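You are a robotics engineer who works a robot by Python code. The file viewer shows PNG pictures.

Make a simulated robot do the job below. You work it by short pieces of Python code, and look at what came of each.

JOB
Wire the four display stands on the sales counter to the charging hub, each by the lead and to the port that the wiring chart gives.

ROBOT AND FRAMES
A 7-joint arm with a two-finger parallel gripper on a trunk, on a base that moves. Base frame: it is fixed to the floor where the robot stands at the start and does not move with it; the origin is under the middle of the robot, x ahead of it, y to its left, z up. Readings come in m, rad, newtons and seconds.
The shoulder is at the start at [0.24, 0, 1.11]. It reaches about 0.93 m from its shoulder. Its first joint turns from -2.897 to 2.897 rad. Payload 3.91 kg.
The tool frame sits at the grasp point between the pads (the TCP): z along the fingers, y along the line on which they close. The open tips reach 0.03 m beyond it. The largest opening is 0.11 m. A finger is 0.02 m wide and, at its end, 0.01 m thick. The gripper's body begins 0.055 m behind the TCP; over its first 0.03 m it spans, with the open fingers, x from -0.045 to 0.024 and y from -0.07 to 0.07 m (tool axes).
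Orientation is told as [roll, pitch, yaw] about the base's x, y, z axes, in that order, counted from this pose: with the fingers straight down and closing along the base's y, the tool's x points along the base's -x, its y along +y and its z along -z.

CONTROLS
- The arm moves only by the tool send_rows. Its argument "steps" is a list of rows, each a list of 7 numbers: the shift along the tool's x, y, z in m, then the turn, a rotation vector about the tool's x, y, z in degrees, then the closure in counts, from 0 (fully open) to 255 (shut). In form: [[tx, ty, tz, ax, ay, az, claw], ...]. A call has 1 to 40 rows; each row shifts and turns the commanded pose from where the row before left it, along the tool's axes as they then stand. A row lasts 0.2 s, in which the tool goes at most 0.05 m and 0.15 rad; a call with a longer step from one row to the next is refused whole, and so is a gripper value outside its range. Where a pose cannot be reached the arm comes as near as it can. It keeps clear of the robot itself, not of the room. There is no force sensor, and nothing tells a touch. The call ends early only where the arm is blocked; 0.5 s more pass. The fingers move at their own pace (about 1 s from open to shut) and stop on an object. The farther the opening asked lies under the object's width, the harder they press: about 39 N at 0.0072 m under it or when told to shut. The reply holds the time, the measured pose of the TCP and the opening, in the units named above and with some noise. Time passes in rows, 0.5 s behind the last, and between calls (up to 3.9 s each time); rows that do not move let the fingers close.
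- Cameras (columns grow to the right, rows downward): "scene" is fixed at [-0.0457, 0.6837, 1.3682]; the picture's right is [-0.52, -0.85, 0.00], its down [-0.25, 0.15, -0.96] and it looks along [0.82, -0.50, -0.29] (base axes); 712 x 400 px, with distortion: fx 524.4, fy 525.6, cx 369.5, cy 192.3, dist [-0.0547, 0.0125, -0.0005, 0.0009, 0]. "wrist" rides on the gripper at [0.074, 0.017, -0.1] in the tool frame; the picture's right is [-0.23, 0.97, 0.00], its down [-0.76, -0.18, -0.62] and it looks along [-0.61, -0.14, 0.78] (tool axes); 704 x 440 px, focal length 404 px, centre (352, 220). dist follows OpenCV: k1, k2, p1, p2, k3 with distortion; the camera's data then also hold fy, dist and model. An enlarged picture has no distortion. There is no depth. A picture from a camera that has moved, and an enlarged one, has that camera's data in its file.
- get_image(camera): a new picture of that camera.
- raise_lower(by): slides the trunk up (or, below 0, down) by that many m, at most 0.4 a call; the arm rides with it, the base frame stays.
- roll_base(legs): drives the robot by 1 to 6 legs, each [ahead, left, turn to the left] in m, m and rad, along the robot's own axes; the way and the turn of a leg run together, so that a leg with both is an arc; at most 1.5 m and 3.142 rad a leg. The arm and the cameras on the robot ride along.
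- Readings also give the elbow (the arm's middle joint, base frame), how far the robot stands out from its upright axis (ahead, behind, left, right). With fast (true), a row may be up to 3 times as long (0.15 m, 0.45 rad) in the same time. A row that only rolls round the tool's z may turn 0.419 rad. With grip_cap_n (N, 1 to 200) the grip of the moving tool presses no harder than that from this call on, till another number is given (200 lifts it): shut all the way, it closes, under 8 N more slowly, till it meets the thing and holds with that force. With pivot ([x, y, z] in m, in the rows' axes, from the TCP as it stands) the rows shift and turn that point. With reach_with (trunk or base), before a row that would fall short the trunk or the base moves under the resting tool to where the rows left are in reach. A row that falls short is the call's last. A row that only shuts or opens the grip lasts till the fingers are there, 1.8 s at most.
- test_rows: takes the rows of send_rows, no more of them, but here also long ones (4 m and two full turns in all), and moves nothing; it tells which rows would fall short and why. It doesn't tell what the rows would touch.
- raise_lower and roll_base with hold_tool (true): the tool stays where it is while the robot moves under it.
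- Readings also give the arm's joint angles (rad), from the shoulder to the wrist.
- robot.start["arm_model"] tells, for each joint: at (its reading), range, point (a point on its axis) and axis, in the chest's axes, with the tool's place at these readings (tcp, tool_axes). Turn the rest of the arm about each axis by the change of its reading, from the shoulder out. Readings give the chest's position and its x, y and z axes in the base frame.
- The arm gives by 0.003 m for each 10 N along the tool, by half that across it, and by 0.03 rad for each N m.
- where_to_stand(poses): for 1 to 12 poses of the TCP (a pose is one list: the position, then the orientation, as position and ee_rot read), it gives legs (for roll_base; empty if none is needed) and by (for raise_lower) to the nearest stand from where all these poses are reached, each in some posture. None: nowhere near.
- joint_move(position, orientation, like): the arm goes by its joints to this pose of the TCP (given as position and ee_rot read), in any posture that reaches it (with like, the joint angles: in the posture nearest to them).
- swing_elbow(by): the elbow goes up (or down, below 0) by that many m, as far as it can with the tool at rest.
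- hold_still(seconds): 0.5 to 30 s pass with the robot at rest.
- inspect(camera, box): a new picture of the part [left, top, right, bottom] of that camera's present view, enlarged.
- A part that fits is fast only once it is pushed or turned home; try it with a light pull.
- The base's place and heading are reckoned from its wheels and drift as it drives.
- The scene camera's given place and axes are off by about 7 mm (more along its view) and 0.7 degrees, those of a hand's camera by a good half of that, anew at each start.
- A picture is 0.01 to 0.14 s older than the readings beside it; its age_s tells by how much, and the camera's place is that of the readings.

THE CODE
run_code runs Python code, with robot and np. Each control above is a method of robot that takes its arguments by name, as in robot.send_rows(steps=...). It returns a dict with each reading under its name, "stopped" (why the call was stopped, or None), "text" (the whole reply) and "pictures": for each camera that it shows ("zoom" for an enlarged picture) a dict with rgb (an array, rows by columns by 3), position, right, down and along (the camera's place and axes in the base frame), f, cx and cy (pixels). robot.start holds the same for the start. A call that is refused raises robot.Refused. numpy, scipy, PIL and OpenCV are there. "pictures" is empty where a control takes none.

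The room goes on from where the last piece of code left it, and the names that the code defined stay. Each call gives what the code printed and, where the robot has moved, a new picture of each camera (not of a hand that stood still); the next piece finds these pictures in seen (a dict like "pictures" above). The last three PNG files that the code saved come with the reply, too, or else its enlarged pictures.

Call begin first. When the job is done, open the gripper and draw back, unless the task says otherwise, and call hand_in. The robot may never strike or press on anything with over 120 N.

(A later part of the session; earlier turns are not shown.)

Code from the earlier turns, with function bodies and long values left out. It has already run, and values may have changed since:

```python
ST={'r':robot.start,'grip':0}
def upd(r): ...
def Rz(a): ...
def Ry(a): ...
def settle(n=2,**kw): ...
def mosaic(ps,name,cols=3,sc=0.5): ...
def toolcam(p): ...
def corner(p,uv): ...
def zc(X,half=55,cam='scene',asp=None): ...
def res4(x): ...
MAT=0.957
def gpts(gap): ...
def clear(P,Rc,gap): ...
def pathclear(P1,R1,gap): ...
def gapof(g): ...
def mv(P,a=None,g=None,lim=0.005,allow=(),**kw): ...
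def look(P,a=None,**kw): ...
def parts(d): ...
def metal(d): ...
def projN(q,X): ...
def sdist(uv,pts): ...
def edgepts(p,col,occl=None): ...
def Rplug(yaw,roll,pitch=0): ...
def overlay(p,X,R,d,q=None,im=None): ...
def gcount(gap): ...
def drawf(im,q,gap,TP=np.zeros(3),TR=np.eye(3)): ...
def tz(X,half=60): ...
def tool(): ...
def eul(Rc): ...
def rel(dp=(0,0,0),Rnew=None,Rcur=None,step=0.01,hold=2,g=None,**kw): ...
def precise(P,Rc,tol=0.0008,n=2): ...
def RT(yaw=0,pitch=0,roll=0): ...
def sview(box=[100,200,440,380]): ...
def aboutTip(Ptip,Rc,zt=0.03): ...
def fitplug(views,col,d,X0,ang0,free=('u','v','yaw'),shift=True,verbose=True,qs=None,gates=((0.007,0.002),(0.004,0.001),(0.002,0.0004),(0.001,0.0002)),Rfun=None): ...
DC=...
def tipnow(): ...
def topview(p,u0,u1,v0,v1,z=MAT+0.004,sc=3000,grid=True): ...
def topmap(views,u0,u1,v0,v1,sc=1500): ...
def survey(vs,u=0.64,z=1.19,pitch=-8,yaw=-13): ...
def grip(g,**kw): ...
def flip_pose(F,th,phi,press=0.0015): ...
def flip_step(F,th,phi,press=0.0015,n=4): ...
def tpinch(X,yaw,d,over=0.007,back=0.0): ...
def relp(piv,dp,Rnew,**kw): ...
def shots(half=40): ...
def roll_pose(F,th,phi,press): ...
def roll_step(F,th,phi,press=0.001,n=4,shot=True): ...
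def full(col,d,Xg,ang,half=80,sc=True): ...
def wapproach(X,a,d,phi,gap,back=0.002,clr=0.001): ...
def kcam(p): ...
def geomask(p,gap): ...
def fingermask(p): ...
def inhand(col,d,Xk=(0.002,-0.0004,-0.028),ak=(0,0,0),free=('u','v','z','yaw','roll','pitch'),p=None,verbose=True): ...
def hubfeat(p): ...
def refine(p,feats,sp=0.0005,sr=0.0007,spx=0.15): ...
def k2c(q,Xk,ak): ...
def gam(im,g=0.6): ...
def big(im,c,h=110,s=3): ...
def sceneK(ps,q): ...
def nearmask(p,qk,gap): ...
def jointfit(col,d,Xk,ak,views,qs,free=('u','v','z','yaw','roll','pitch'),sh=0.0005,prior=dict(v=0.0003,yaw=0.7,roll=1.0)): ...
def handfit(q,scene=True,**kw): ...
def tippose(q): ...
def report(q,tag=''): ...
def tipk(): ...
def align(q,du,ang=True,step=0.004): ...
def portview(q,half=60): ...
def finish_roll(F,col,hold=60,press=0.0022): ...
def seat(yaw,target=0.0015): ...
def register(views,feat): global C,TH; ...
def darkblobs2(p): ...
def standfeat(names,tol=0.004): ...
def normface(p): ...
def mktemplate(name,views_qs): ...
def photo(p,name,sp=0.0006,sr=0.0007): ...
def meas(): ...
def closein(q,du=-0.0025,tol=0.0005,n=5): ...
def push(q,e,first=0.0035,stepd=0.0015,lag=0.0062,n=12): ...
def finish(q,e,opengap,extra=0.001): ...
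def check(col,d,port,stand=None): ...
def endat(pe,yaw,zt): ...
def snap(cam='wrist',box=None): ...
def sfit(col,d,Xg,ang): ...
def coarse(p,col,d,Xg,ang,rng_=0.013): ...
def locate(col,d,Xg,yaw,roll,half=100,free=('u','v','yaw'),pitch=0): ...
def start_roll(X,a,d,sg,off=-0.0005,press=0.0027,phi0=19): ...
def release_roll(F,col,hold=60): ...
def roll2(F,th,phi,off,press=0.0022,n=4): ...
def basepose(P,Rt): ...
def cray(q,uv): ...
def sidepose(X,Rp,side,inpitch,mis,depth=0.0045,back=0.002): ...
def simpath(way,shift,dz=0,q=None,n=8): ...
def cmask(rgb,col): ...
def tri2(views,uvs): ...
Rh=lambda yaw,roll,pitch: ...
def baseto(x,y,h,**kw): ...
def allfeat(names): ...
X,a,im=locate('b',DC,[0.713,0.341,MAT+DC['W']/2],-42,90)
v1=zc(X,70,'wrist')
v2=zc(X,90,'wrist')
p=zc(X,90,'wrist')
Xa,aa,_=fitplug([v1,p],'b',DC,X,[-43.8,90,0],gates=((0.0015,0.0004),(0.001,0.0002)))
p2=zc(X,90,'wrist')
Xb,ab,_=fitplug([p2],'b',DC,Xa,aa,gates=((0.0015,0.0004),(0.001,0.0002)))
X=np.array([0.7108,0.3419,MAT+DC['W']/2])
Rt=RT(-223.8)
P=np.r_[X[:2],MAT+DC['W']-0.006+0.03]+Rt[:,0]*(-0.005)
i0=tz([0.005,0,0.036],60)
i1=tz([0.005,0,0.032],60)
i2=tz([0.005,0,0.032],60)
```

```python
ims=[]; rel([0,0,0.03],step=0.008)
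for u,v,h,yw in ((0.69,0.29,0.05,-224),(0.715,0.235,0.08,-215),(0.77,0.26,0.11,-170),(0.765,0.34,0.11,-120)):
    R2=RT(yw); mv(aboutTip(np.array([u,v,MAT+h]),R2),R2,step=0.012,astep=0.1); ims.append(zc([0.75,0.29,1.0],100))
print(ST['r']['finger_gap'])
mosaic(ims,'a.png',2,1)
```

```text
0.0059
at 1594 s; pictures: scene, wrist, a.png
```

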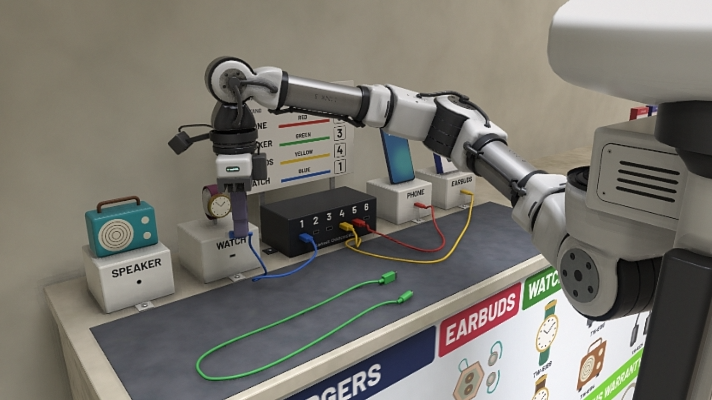

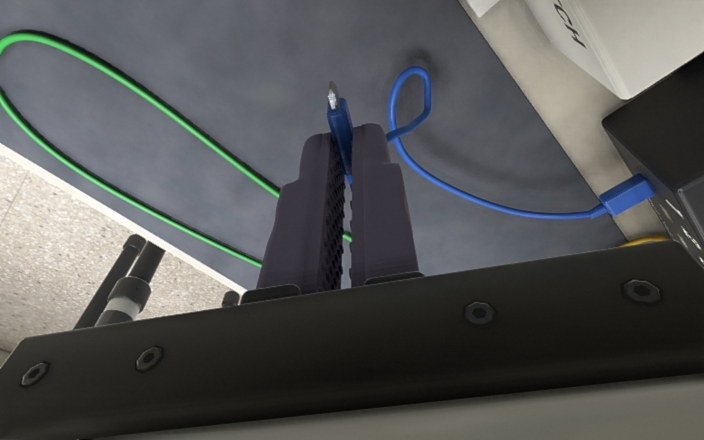

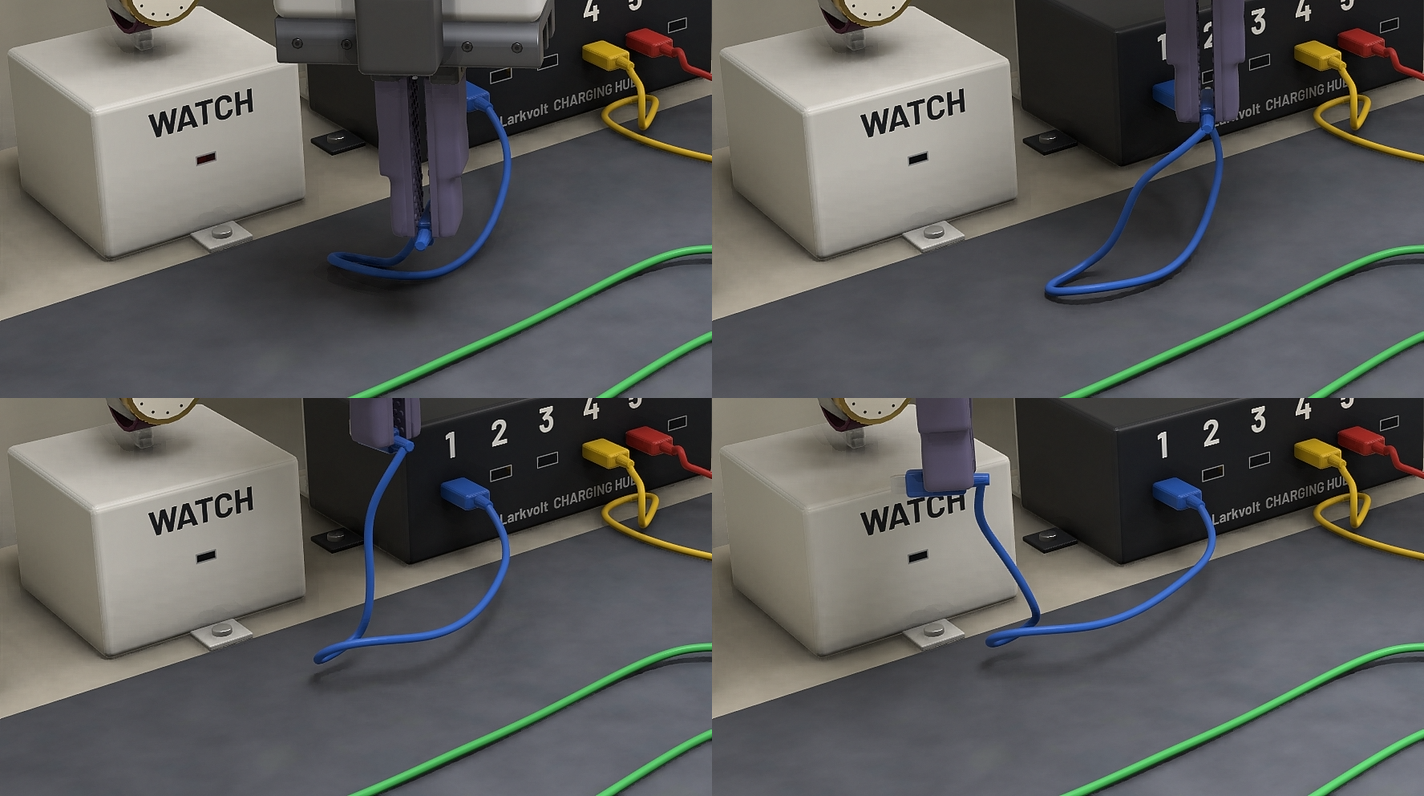

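```python
anc=np.array([0.815,0.1735,0.9945]); pe=np.array([-0.018,0,0.031])
def endto(E,Rt,**kw):
    mv(np.array(E)-Rt@pe,Rt,**kw); print('dist',round(np.linalg.norm(np.array(E)-anc),3))
ims=[]
for E,yw in (([0.745,0.32,1.13],-95),([0.74,0.31,1.185],-90),([0.735,0.31,1.215],-90)):
    endto(E,RT(yw),step=0.01,astep=0.1); ims.append(zc([0.77,0.25,1.09],150))
ims.append(tz([-0.01,0,0.05],150))
mosaic(ims,'a.png',2,1)
```

```text
dist 0.211
dist 0.246
dist 0.271
at 1599 s; pictures: scene, wrist, a.png
```

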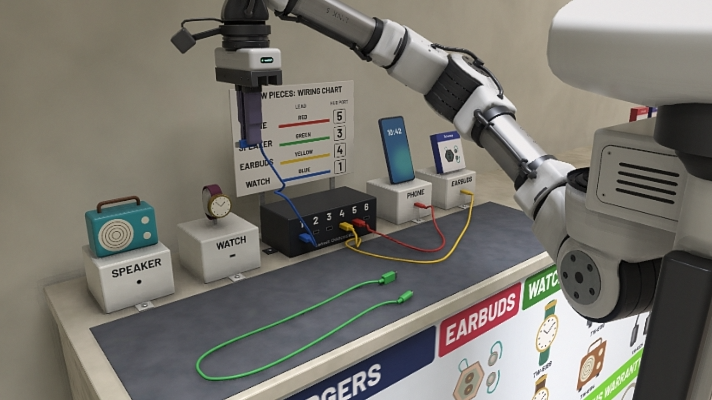

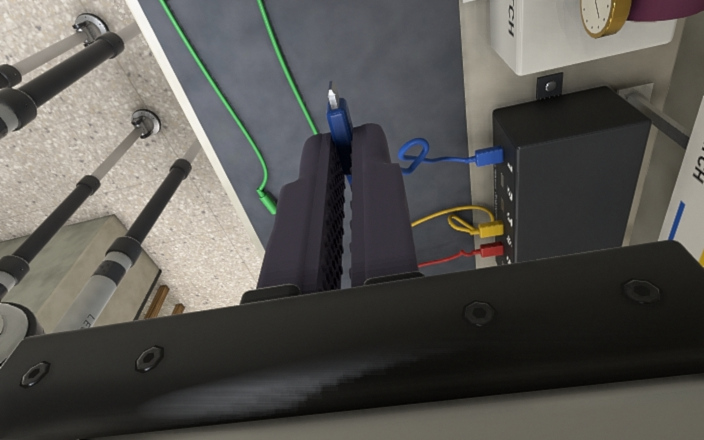

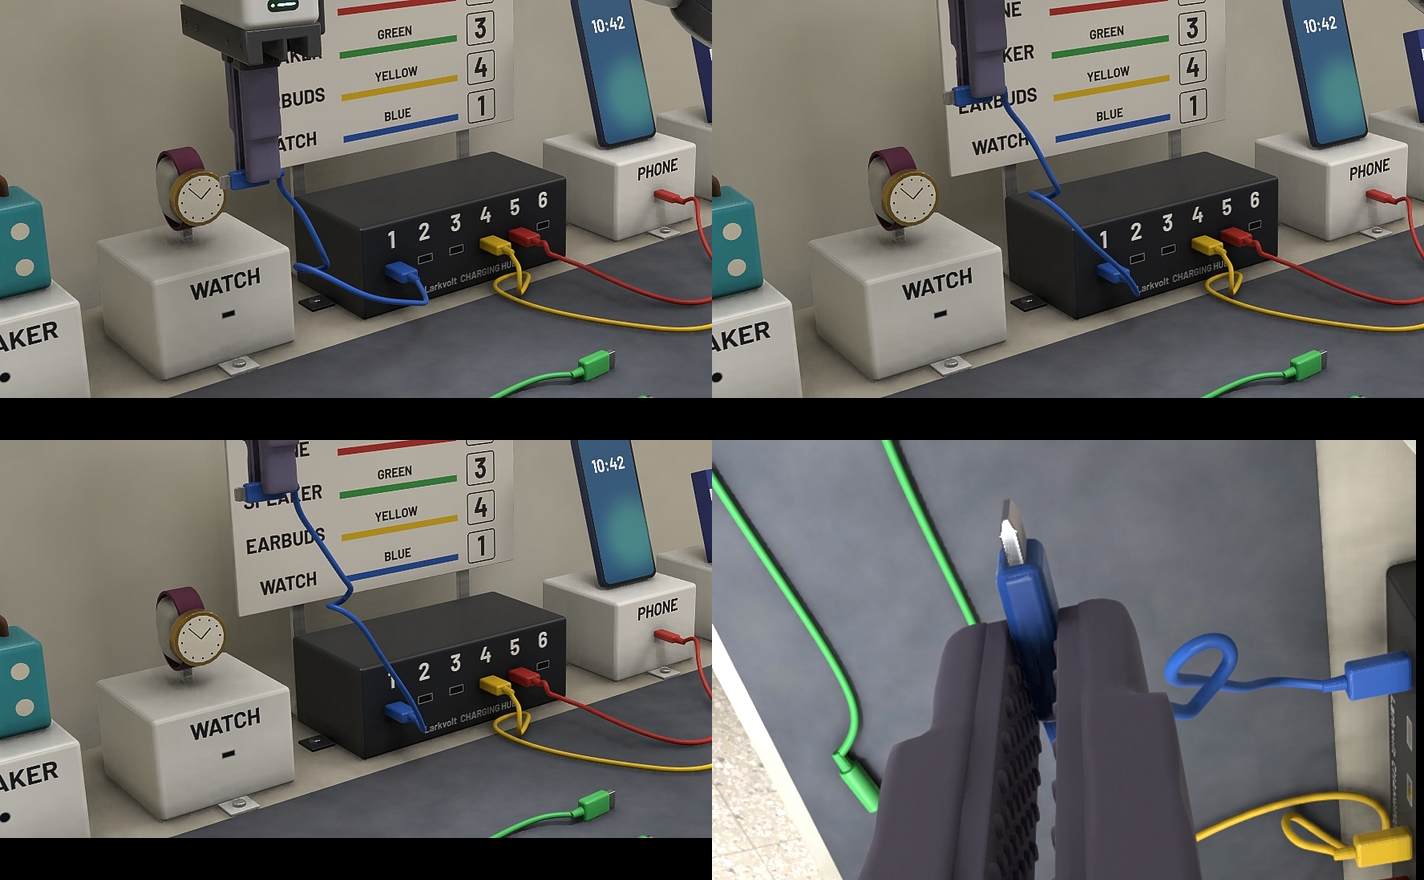

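```python
ims=[]
for E,yw in (([0.735,0.29,1.215],-50),([0.735,0.28,1.225],-15)):
    endto(E,RT(yw),step=0.01,astep=0.1); ims+=[zc([0.77,0.24,1.10],140),tz([0.02,0.02,0.16],200)]
print(ST['r']['joint angles'])
mosaic(ims,'a.png',2,1)
```

```text
dist 0.262
dist 0.266
[0.456, 2.054, -1.126, 1.471, -1.084, 2.016, -1.651]
at 1603 s; pictures: scene, wrist, a.png
```

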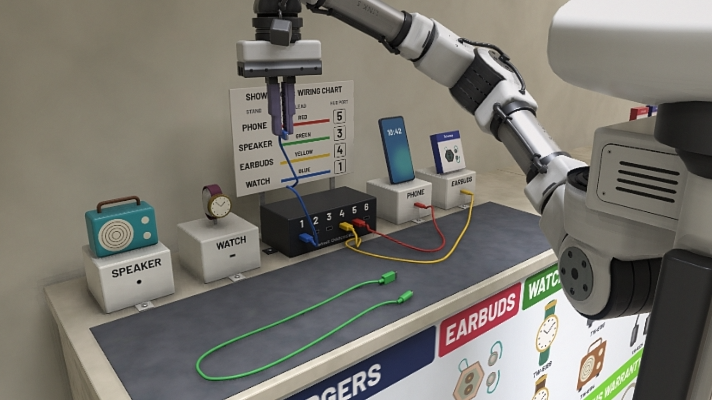

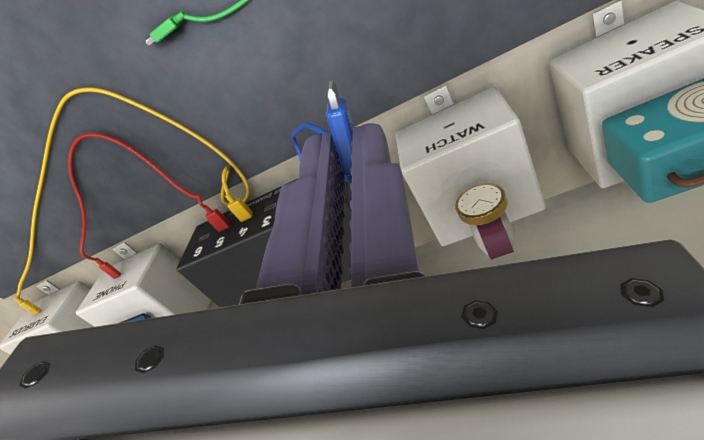

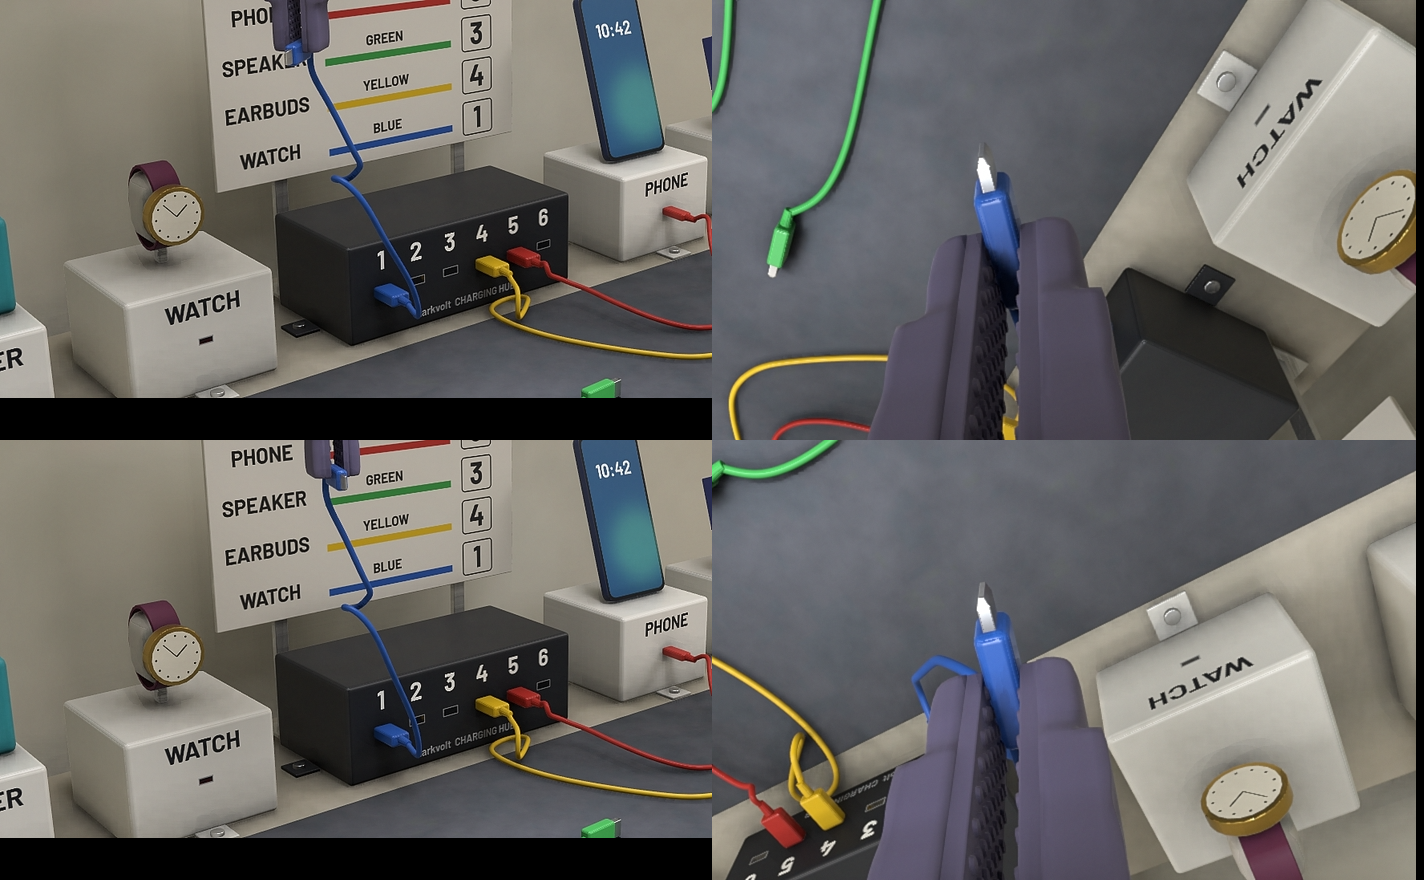

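```python
def ray_pose(h,el,d,nose):
    dv_=Rz(h)@Ry(-el)@[1,0,0]; z=-dv_; x=Rz(nose)@[1,0,0]; x=x-z*(x@z); x/=np.linalg.norm(x)
    return anc+dv_*d,np.c_[x,np.cross(z,x),z]
ims=[]
E,R2=ray_pose(150,62,0.268,195); endto(E,R2,step=0.01,astep=0.08); print(ST['r']['joint angles'])
for d in (0.278,0.287):
    E,R2=ray_pose(150,62,d,195); endto(E,R2,step=0.003); ims+=[zc([0.76,0.2,1.11],140),zc(anc+[0,0,0.02],40)]
mosaic(ims,'a.png',2,1)
```

```text
dist 0.268
[0.663, 2.119, -1.004, 1.895, -1.33, 2.009, -2.147]
dist 0.278
Traceback (most recent call last):
  File "code172", line 7, in <module>
    E,R2=ray_pose(150,62,d,195); endto(E,R2,step=0.003); ims+=[zc([0.76,0.2,1.11],140),zc(anc+[0,0,0.02],40)]
                                 ~~~~~^^^^^^^^^^^^^^^^^
  File "code170", line 3, in endto
    mv(np.array(E)-Rt@pe,Rt,**kw); print('dist',round(np.linalg.norm(np.array(E)-anc),3))
    ~~^^^^^^^^^^^^^^^^^^^^^^^^^^^
  File "code26", line 40, in mv
    if 'every row' not in tx: raise RuntimeError(tx)
                              ^^^^^^^^^^^^^^^^^^^^^^
RuntimeError: would fall short: row 1 (row 1: joint 2, 6 at its end (1 is at the shoulder); short by 0.007 m and 0.0 rad; another posture of the arm reaches the last pose; with reach_with the robot looks for a place from which the rows are in reach)
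at 1606 s; pictures: scene, wrist, 2287_zoom.png, 2288_zoom.png
```

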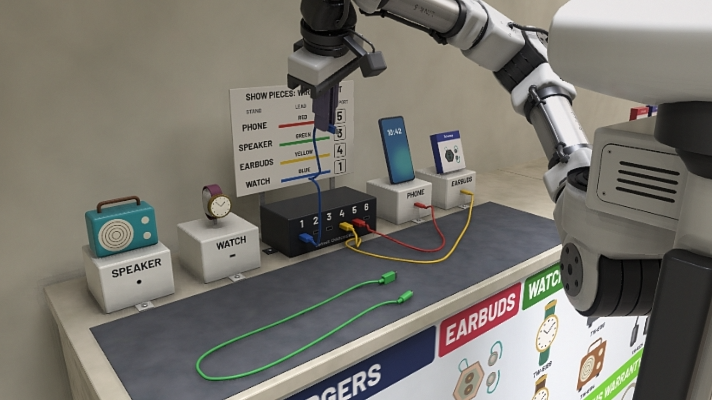

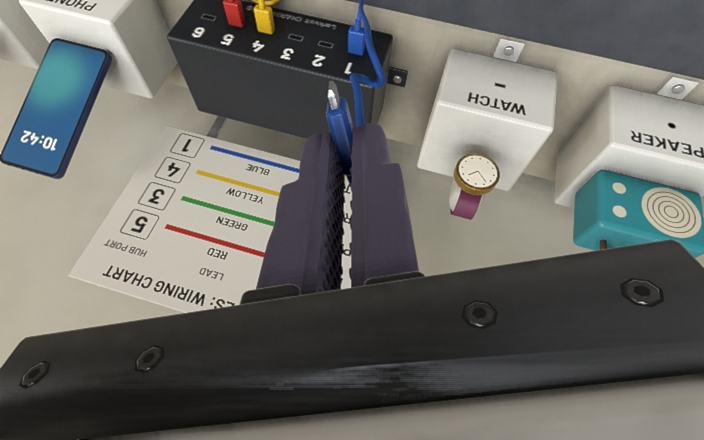

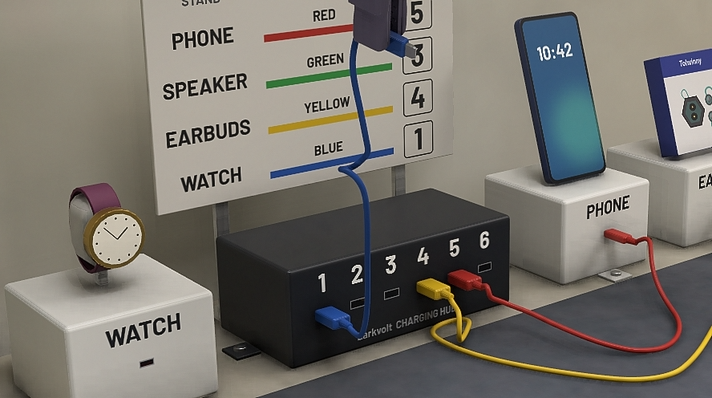

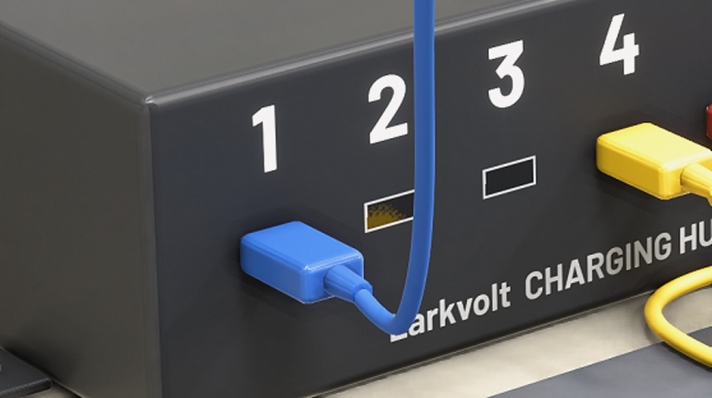

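```python
ims=[]
E,R2=ray_pose(165,48,0.28,205); endto(E,R2,step=0.008,astep=0.06); print(ST['r']['joint angles'])
for d in (0.29,0.298):
    E,R2=ray_pose(165,48,d,205); endto(E,R2,step=0.003); ims+=[zc([0.72,0.2,1.10],140),zc(anc+[0,0,0.02],40)]
print(ST['r']['joint angles'])
mosaic(ims,'a.png',2,1)
```

```text
dist 0.28
[0.81, 2.066, -0.817, 2.327, -1.405, 1.955, -2.142]
dist 0.29
dist 0.298
[0.81, 2.087, -0.763, 2.32, -1.361, 1.981, -2.14]
at 1611 s; pictures: scene, wrist, a.png
```

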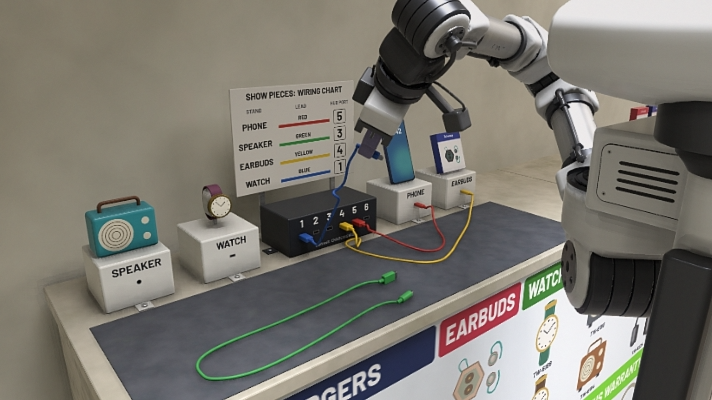

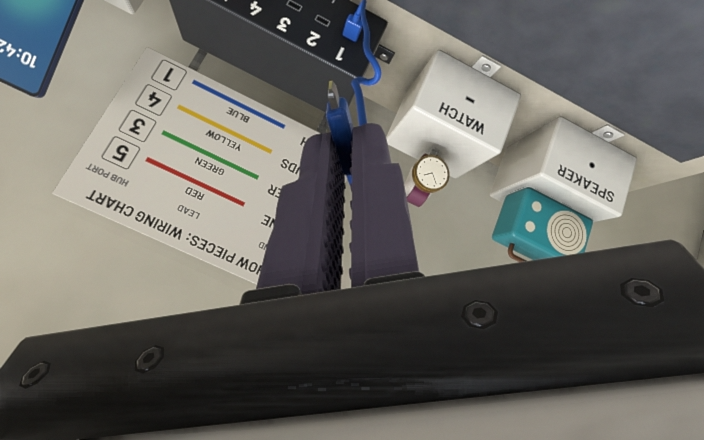

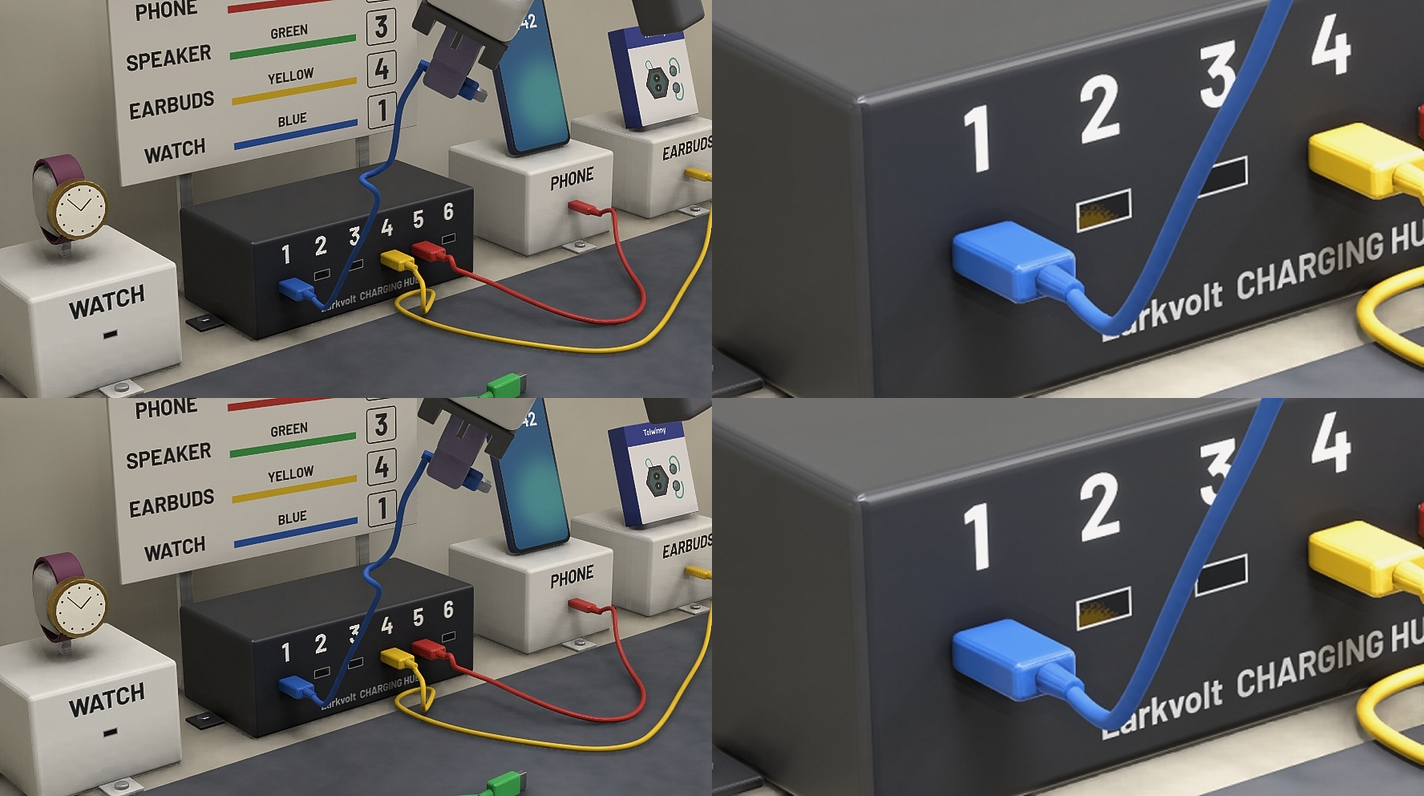

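```python
ims=[]
for d in (0.306,0.313):
    E,R2=ray_pose(165,43,d,205); endto(E,R2,step=0.004,astep=0.03); ims+=[zc([0.70,0.2,1.10],130),tz([0.0,0.0,0.2],110)]
print(ST['r']['joint angles'],ST['r']['finger_gap'])
mosaic(ims,'a.png',2,1)
```

```text
dist 0.306
dist 0.313
[0.787, 2.145, -0.73, 2.412, -1.326, 1.988, -2.049] 0.0059
at 1614 s; pictures: scene, wrist, a.png
```

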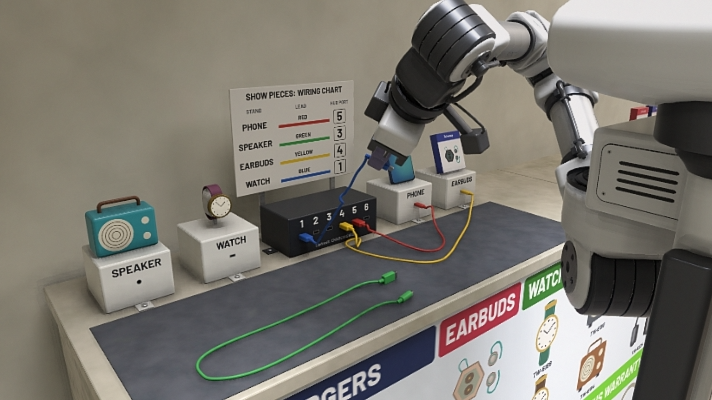

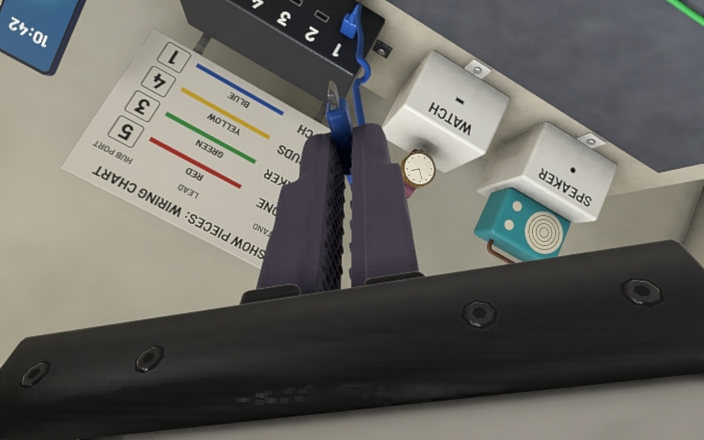

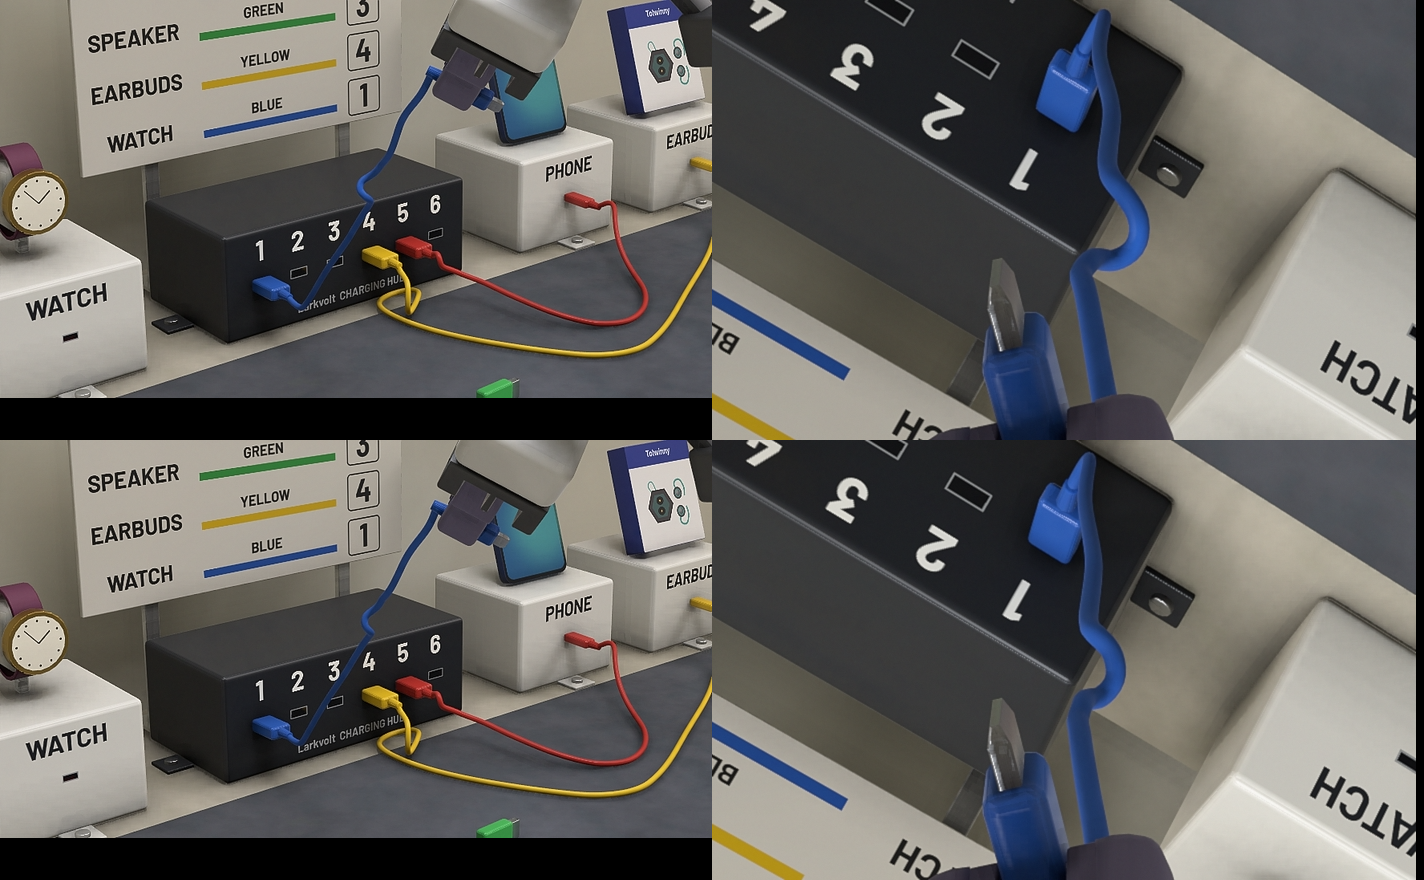

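```python
ims=[]
for d,el in ((0.319,38),(0.295,36)):
    E,R2=ray_pose(168,el,d,207); endto(E,R2,step=0.004,astep=0.02); ims+=[zc([0.70,0.2,1.09],130),tz([0.0,0.0,0.2],110)]
    if d>0.3: upd(robot.hold_still(seconds=5))
print(ST['r']['joint angles'],ST['r']['finger_gap'])
mosaic(ims,'a.png',2,1)
```

```text
dist 0.319
Traceback (most recent call last):
  File "code175", line 3, in <module>
    E,R2=ray_pose(168,el,d,207); endto(E,R2,step=0.004,astep=0.02); ims+=[zc([0.70,0.2,1.09],130),tz([0.0,0.0,0.2],110)]
                                 ~~~~~^^^^^^^^^^^^^^^^^^^^^^^^^^^^
  File "code170", line 3, in endto
    mv(np.array(E)-Rt@pe,Rt,**kw); print('dist',round(np.linalg.norm(np.array(E)-anc),3))
    ~~^^^^^^^^^^^^^^^^^^^^^^^^^^^
  File "code26", line 40, in mv
    if 'every row' not in tx: raise RuntimeError(tx)
                              ^^^^^^^^^^^^^^^^^^^^^^
RuntimeError: would fall short: row 1 (row 1: joint 2, 4, 6 at its end (1 is at the shoulder); short by 0.023 m and 0.035 rad; the last pose is in reach with the trunk moved by -0.05 m; with reach_with the robot looks for a place from which the rows are in reach)
at 1621 s; pictures: scene, wrist, 2313_zoom.png, 2314_zoom.png
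```

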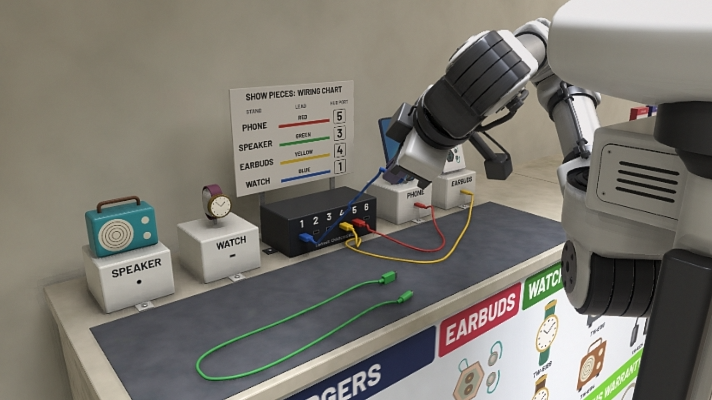

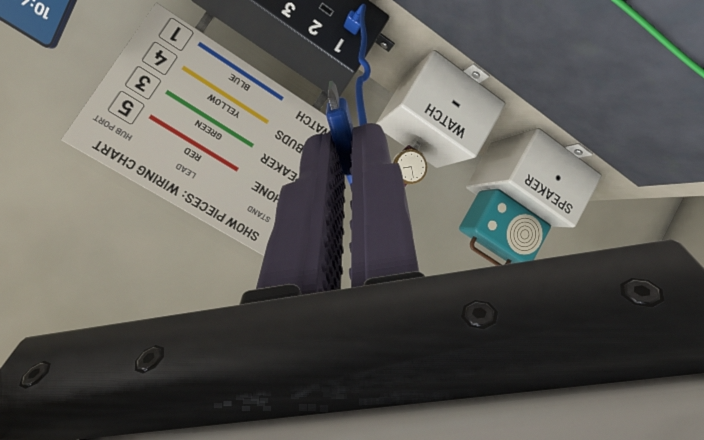

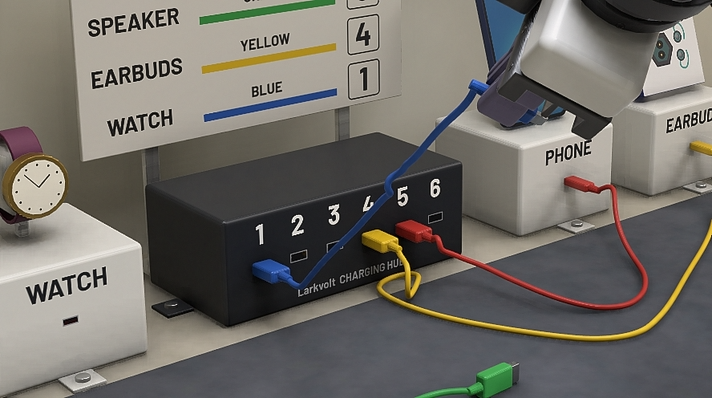

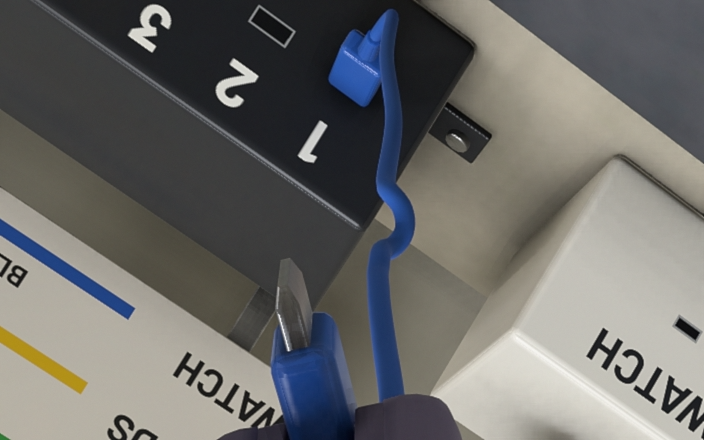

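```python
E,R2=ray_pose(165,41,0.30,205); rel(E-R2@pe-tool()[0],R2,step=0.005)
ims=[]
def lean_pose(h,el,d,nose,tilt):
    E,_=ray_pose(h,el,d,nose); _,R=ray_pose(h,tilt,d,nose); return E,R
for h,el,d,nose,tilt in ((145,35,0.29,203,62),(128,18,0.285,200,68),(120,2,0.275,198,68)):
    E,R2=lean_pose(h,el,d,nose,tilt); endto(E,R2,step=0.01,astep=0.06); ims.append(zc([0.74,0.30,1.02],130)); print(E,ST['r']['joint angles'])
ims.append(zc(E,40)); mosaic(ims,'a.png',2,1)
```

```text
dist 0.29
[0.6204 0.3098 1.1608] [0.449, 2.162, -1.115, 2.082, -1.199, 1.962, -1.895]
dist 0.285
[0.6481 0.3871 1.0826] [0.162, 2.08, -1.431, 1.852, -1.236, 1.883, -1.824]
dist 0.275
[0.6776 0.4115 1.0041] [0.054, 1.963, -1.609, 1.775, -1.347, 1.81, -1.792]
at 1631 s; pictures: scene, wrist, a.png
```

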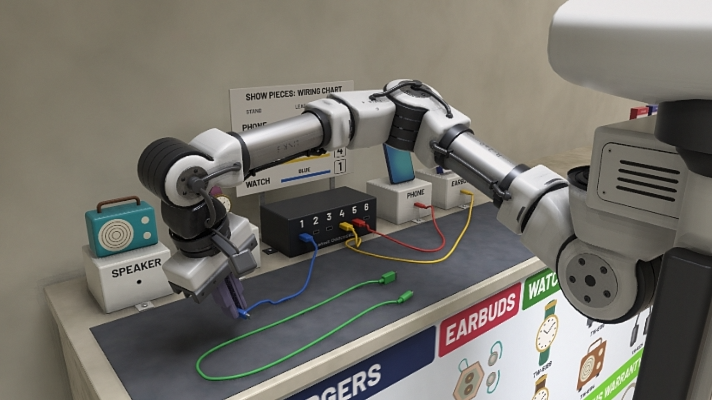

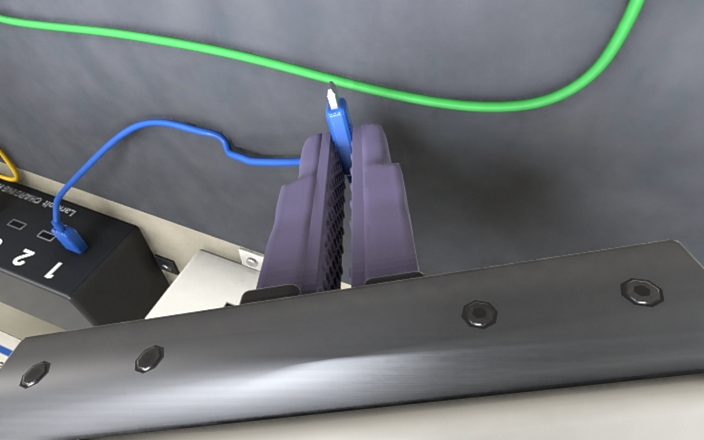

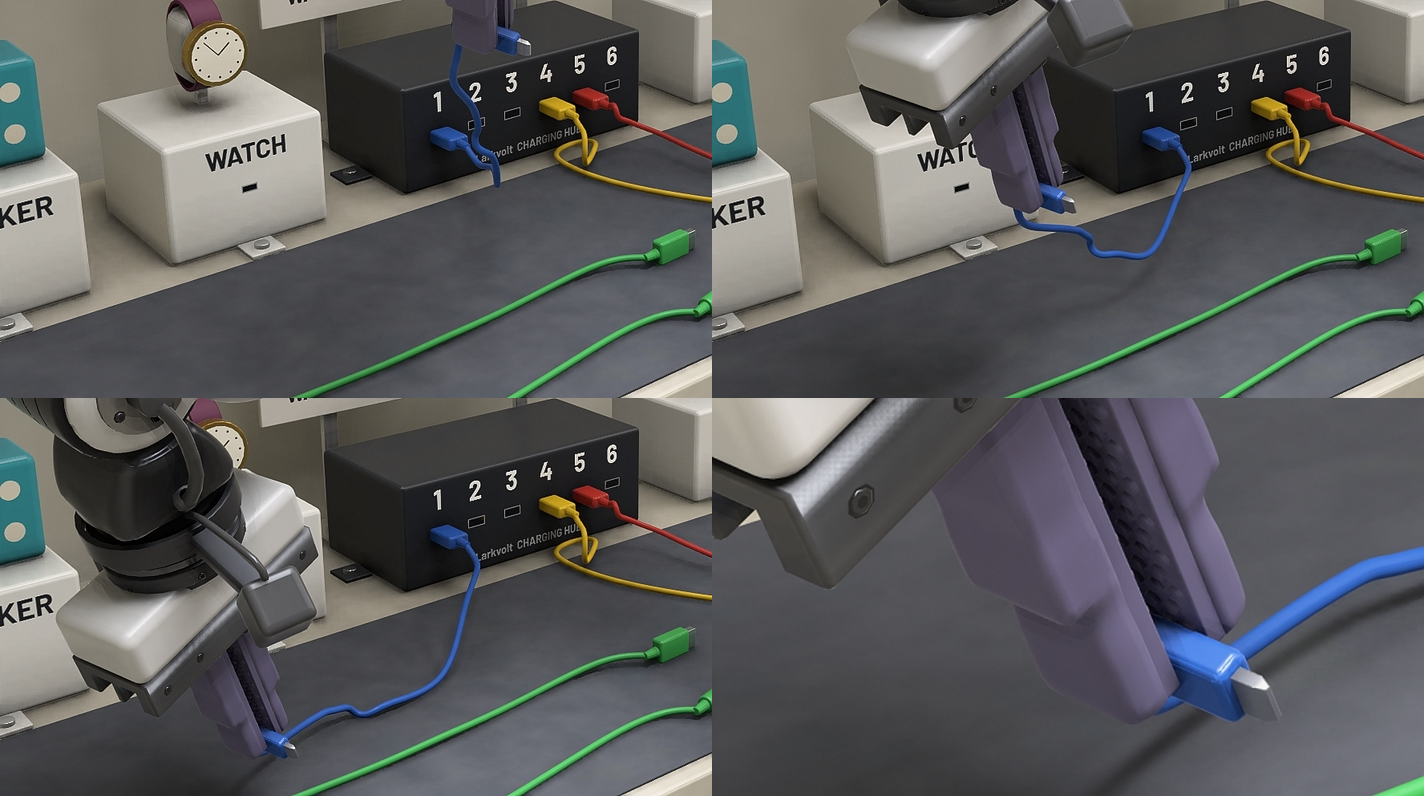

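```python
for tilt in (48,54,60):
    try:
        E,R2=lean_pose(109,-3,0.272,195,tilt); endto(E,R2,step=0.008,astep=0.05); break
    except RuntimeError as e_: print(tilt,str(e_)[:150])
print(E,ST['r']['joint angles']); i0=zc(E,45)
grip(gcount(0.02)); i1=zc(E,45); rel(-tool()[1][:,2]*0.02+[0,0,0.01]); grip(gcount(0.04))
mv([0.71,0.43,1.04],(-60,0,0)); look([0.71,0.43,1.03],(-165,0,0))
mosaic([i0,i1,zc([0.71,0.43,MAT],40),ST['w']['rgb']],'a.png',2,1)
```

```text
dist 0.272
[0.7266 0.4303 0.9803] [-0.258, 1.946, -1.918, 1.4, -1.407, 1.998, -1.925]
gap [0.0199, 0.0199]
gap [0.04, 0.04]
at 1644 s; pictures: scene, wrist, a.png
```

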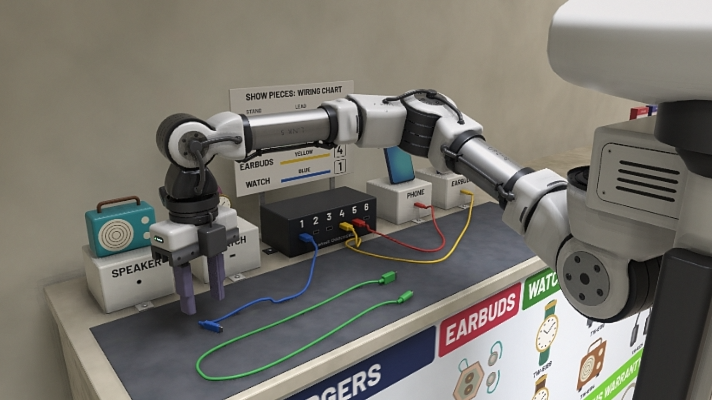

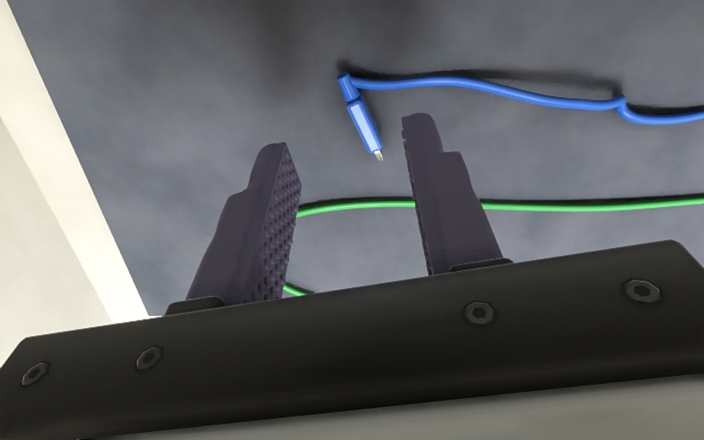

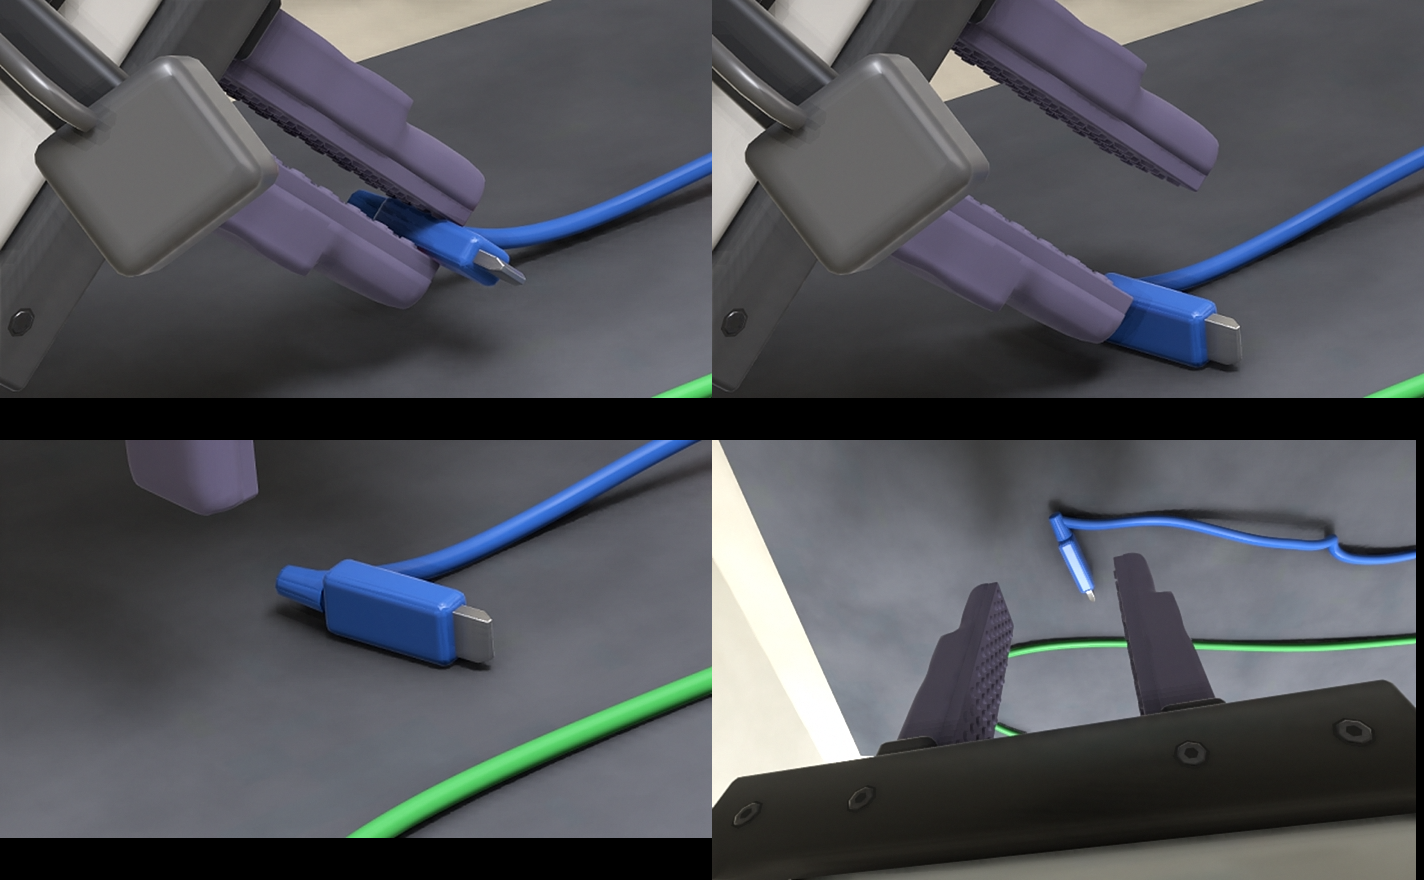

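```python
X,a,im=locate('b',DC,[0.712,0.424,MAT+DC['W']/2],-152,90)
mosaic([im],'a.png',1,1)
```

```text
b X [0.7038 0.4247 0.9629] yaw/roll/pitch [-153.4   90.     0. ] {} rms mm 0.169 [262] []
at 1644 s; pictures: a.png
```

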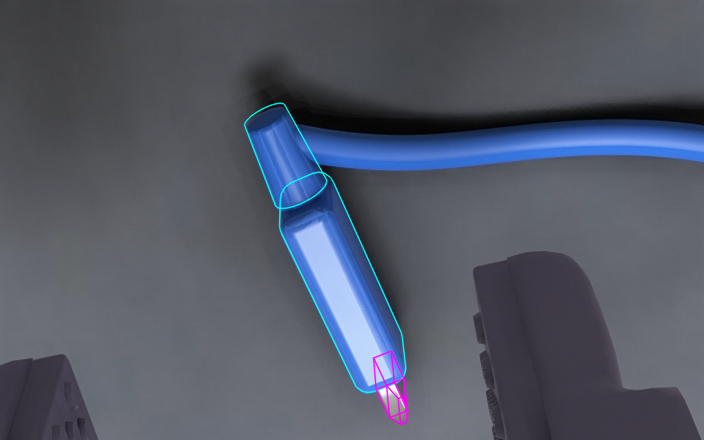

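```python
grip(gcount(0.016))
Rt=tpinch(X,a[0],DC,over=0.008,back=-0.003); grip(255,grip_cap_n=200)
pe=np.array([0.026,0,0.028]); ims=[]
rel([0,-0.01,0.04],step=0.008)
for E,yw in (([0.715,0.33,1.10],-150),([0.71,0.26,1.21],-150),([0.70,0.23,1.22],-210),([0.70,0.22,1.22],-270)):
    endto(E,RT(yw),step=0.012,astep=0.1); ims.append(zc([0.74,0.24,1.11],150)); print(ST['r']['joint angles'])
mosaic(ims,'a.png',2,1)
```

```text
gap [0.0159, 0.0159]
tool [0.7001 0.4226 1.0059] [  -0.07    0.21 -153.65] err mm [ 1.   0.8 -0. ]
tool [0.7004 0.4228 0.9899] [   0.08   -0.2  -153.15] err mm [0.7 0.6 1. ]
gap [0.0059, 0.0059]
gap [0.0058, 0.0058]
dist 0.214
[0.506, 1.993, -1.312, 1.785, -1.098, 1.714, 0.846]
dist 0.255
[0.654, 2.094, -1.117, 1.653, -0.974, 1.918, 0.696]
dist 0.259
[0.7, 2.14, -1.108, 1.67, -0.922, 1.892, 1.73]
dist 0.257
[0.675, 2.162, -1.166, 1.604, -0.934, 1.881, 2.717]
at 1666 s; pictures: scene, wrist, a.png
```

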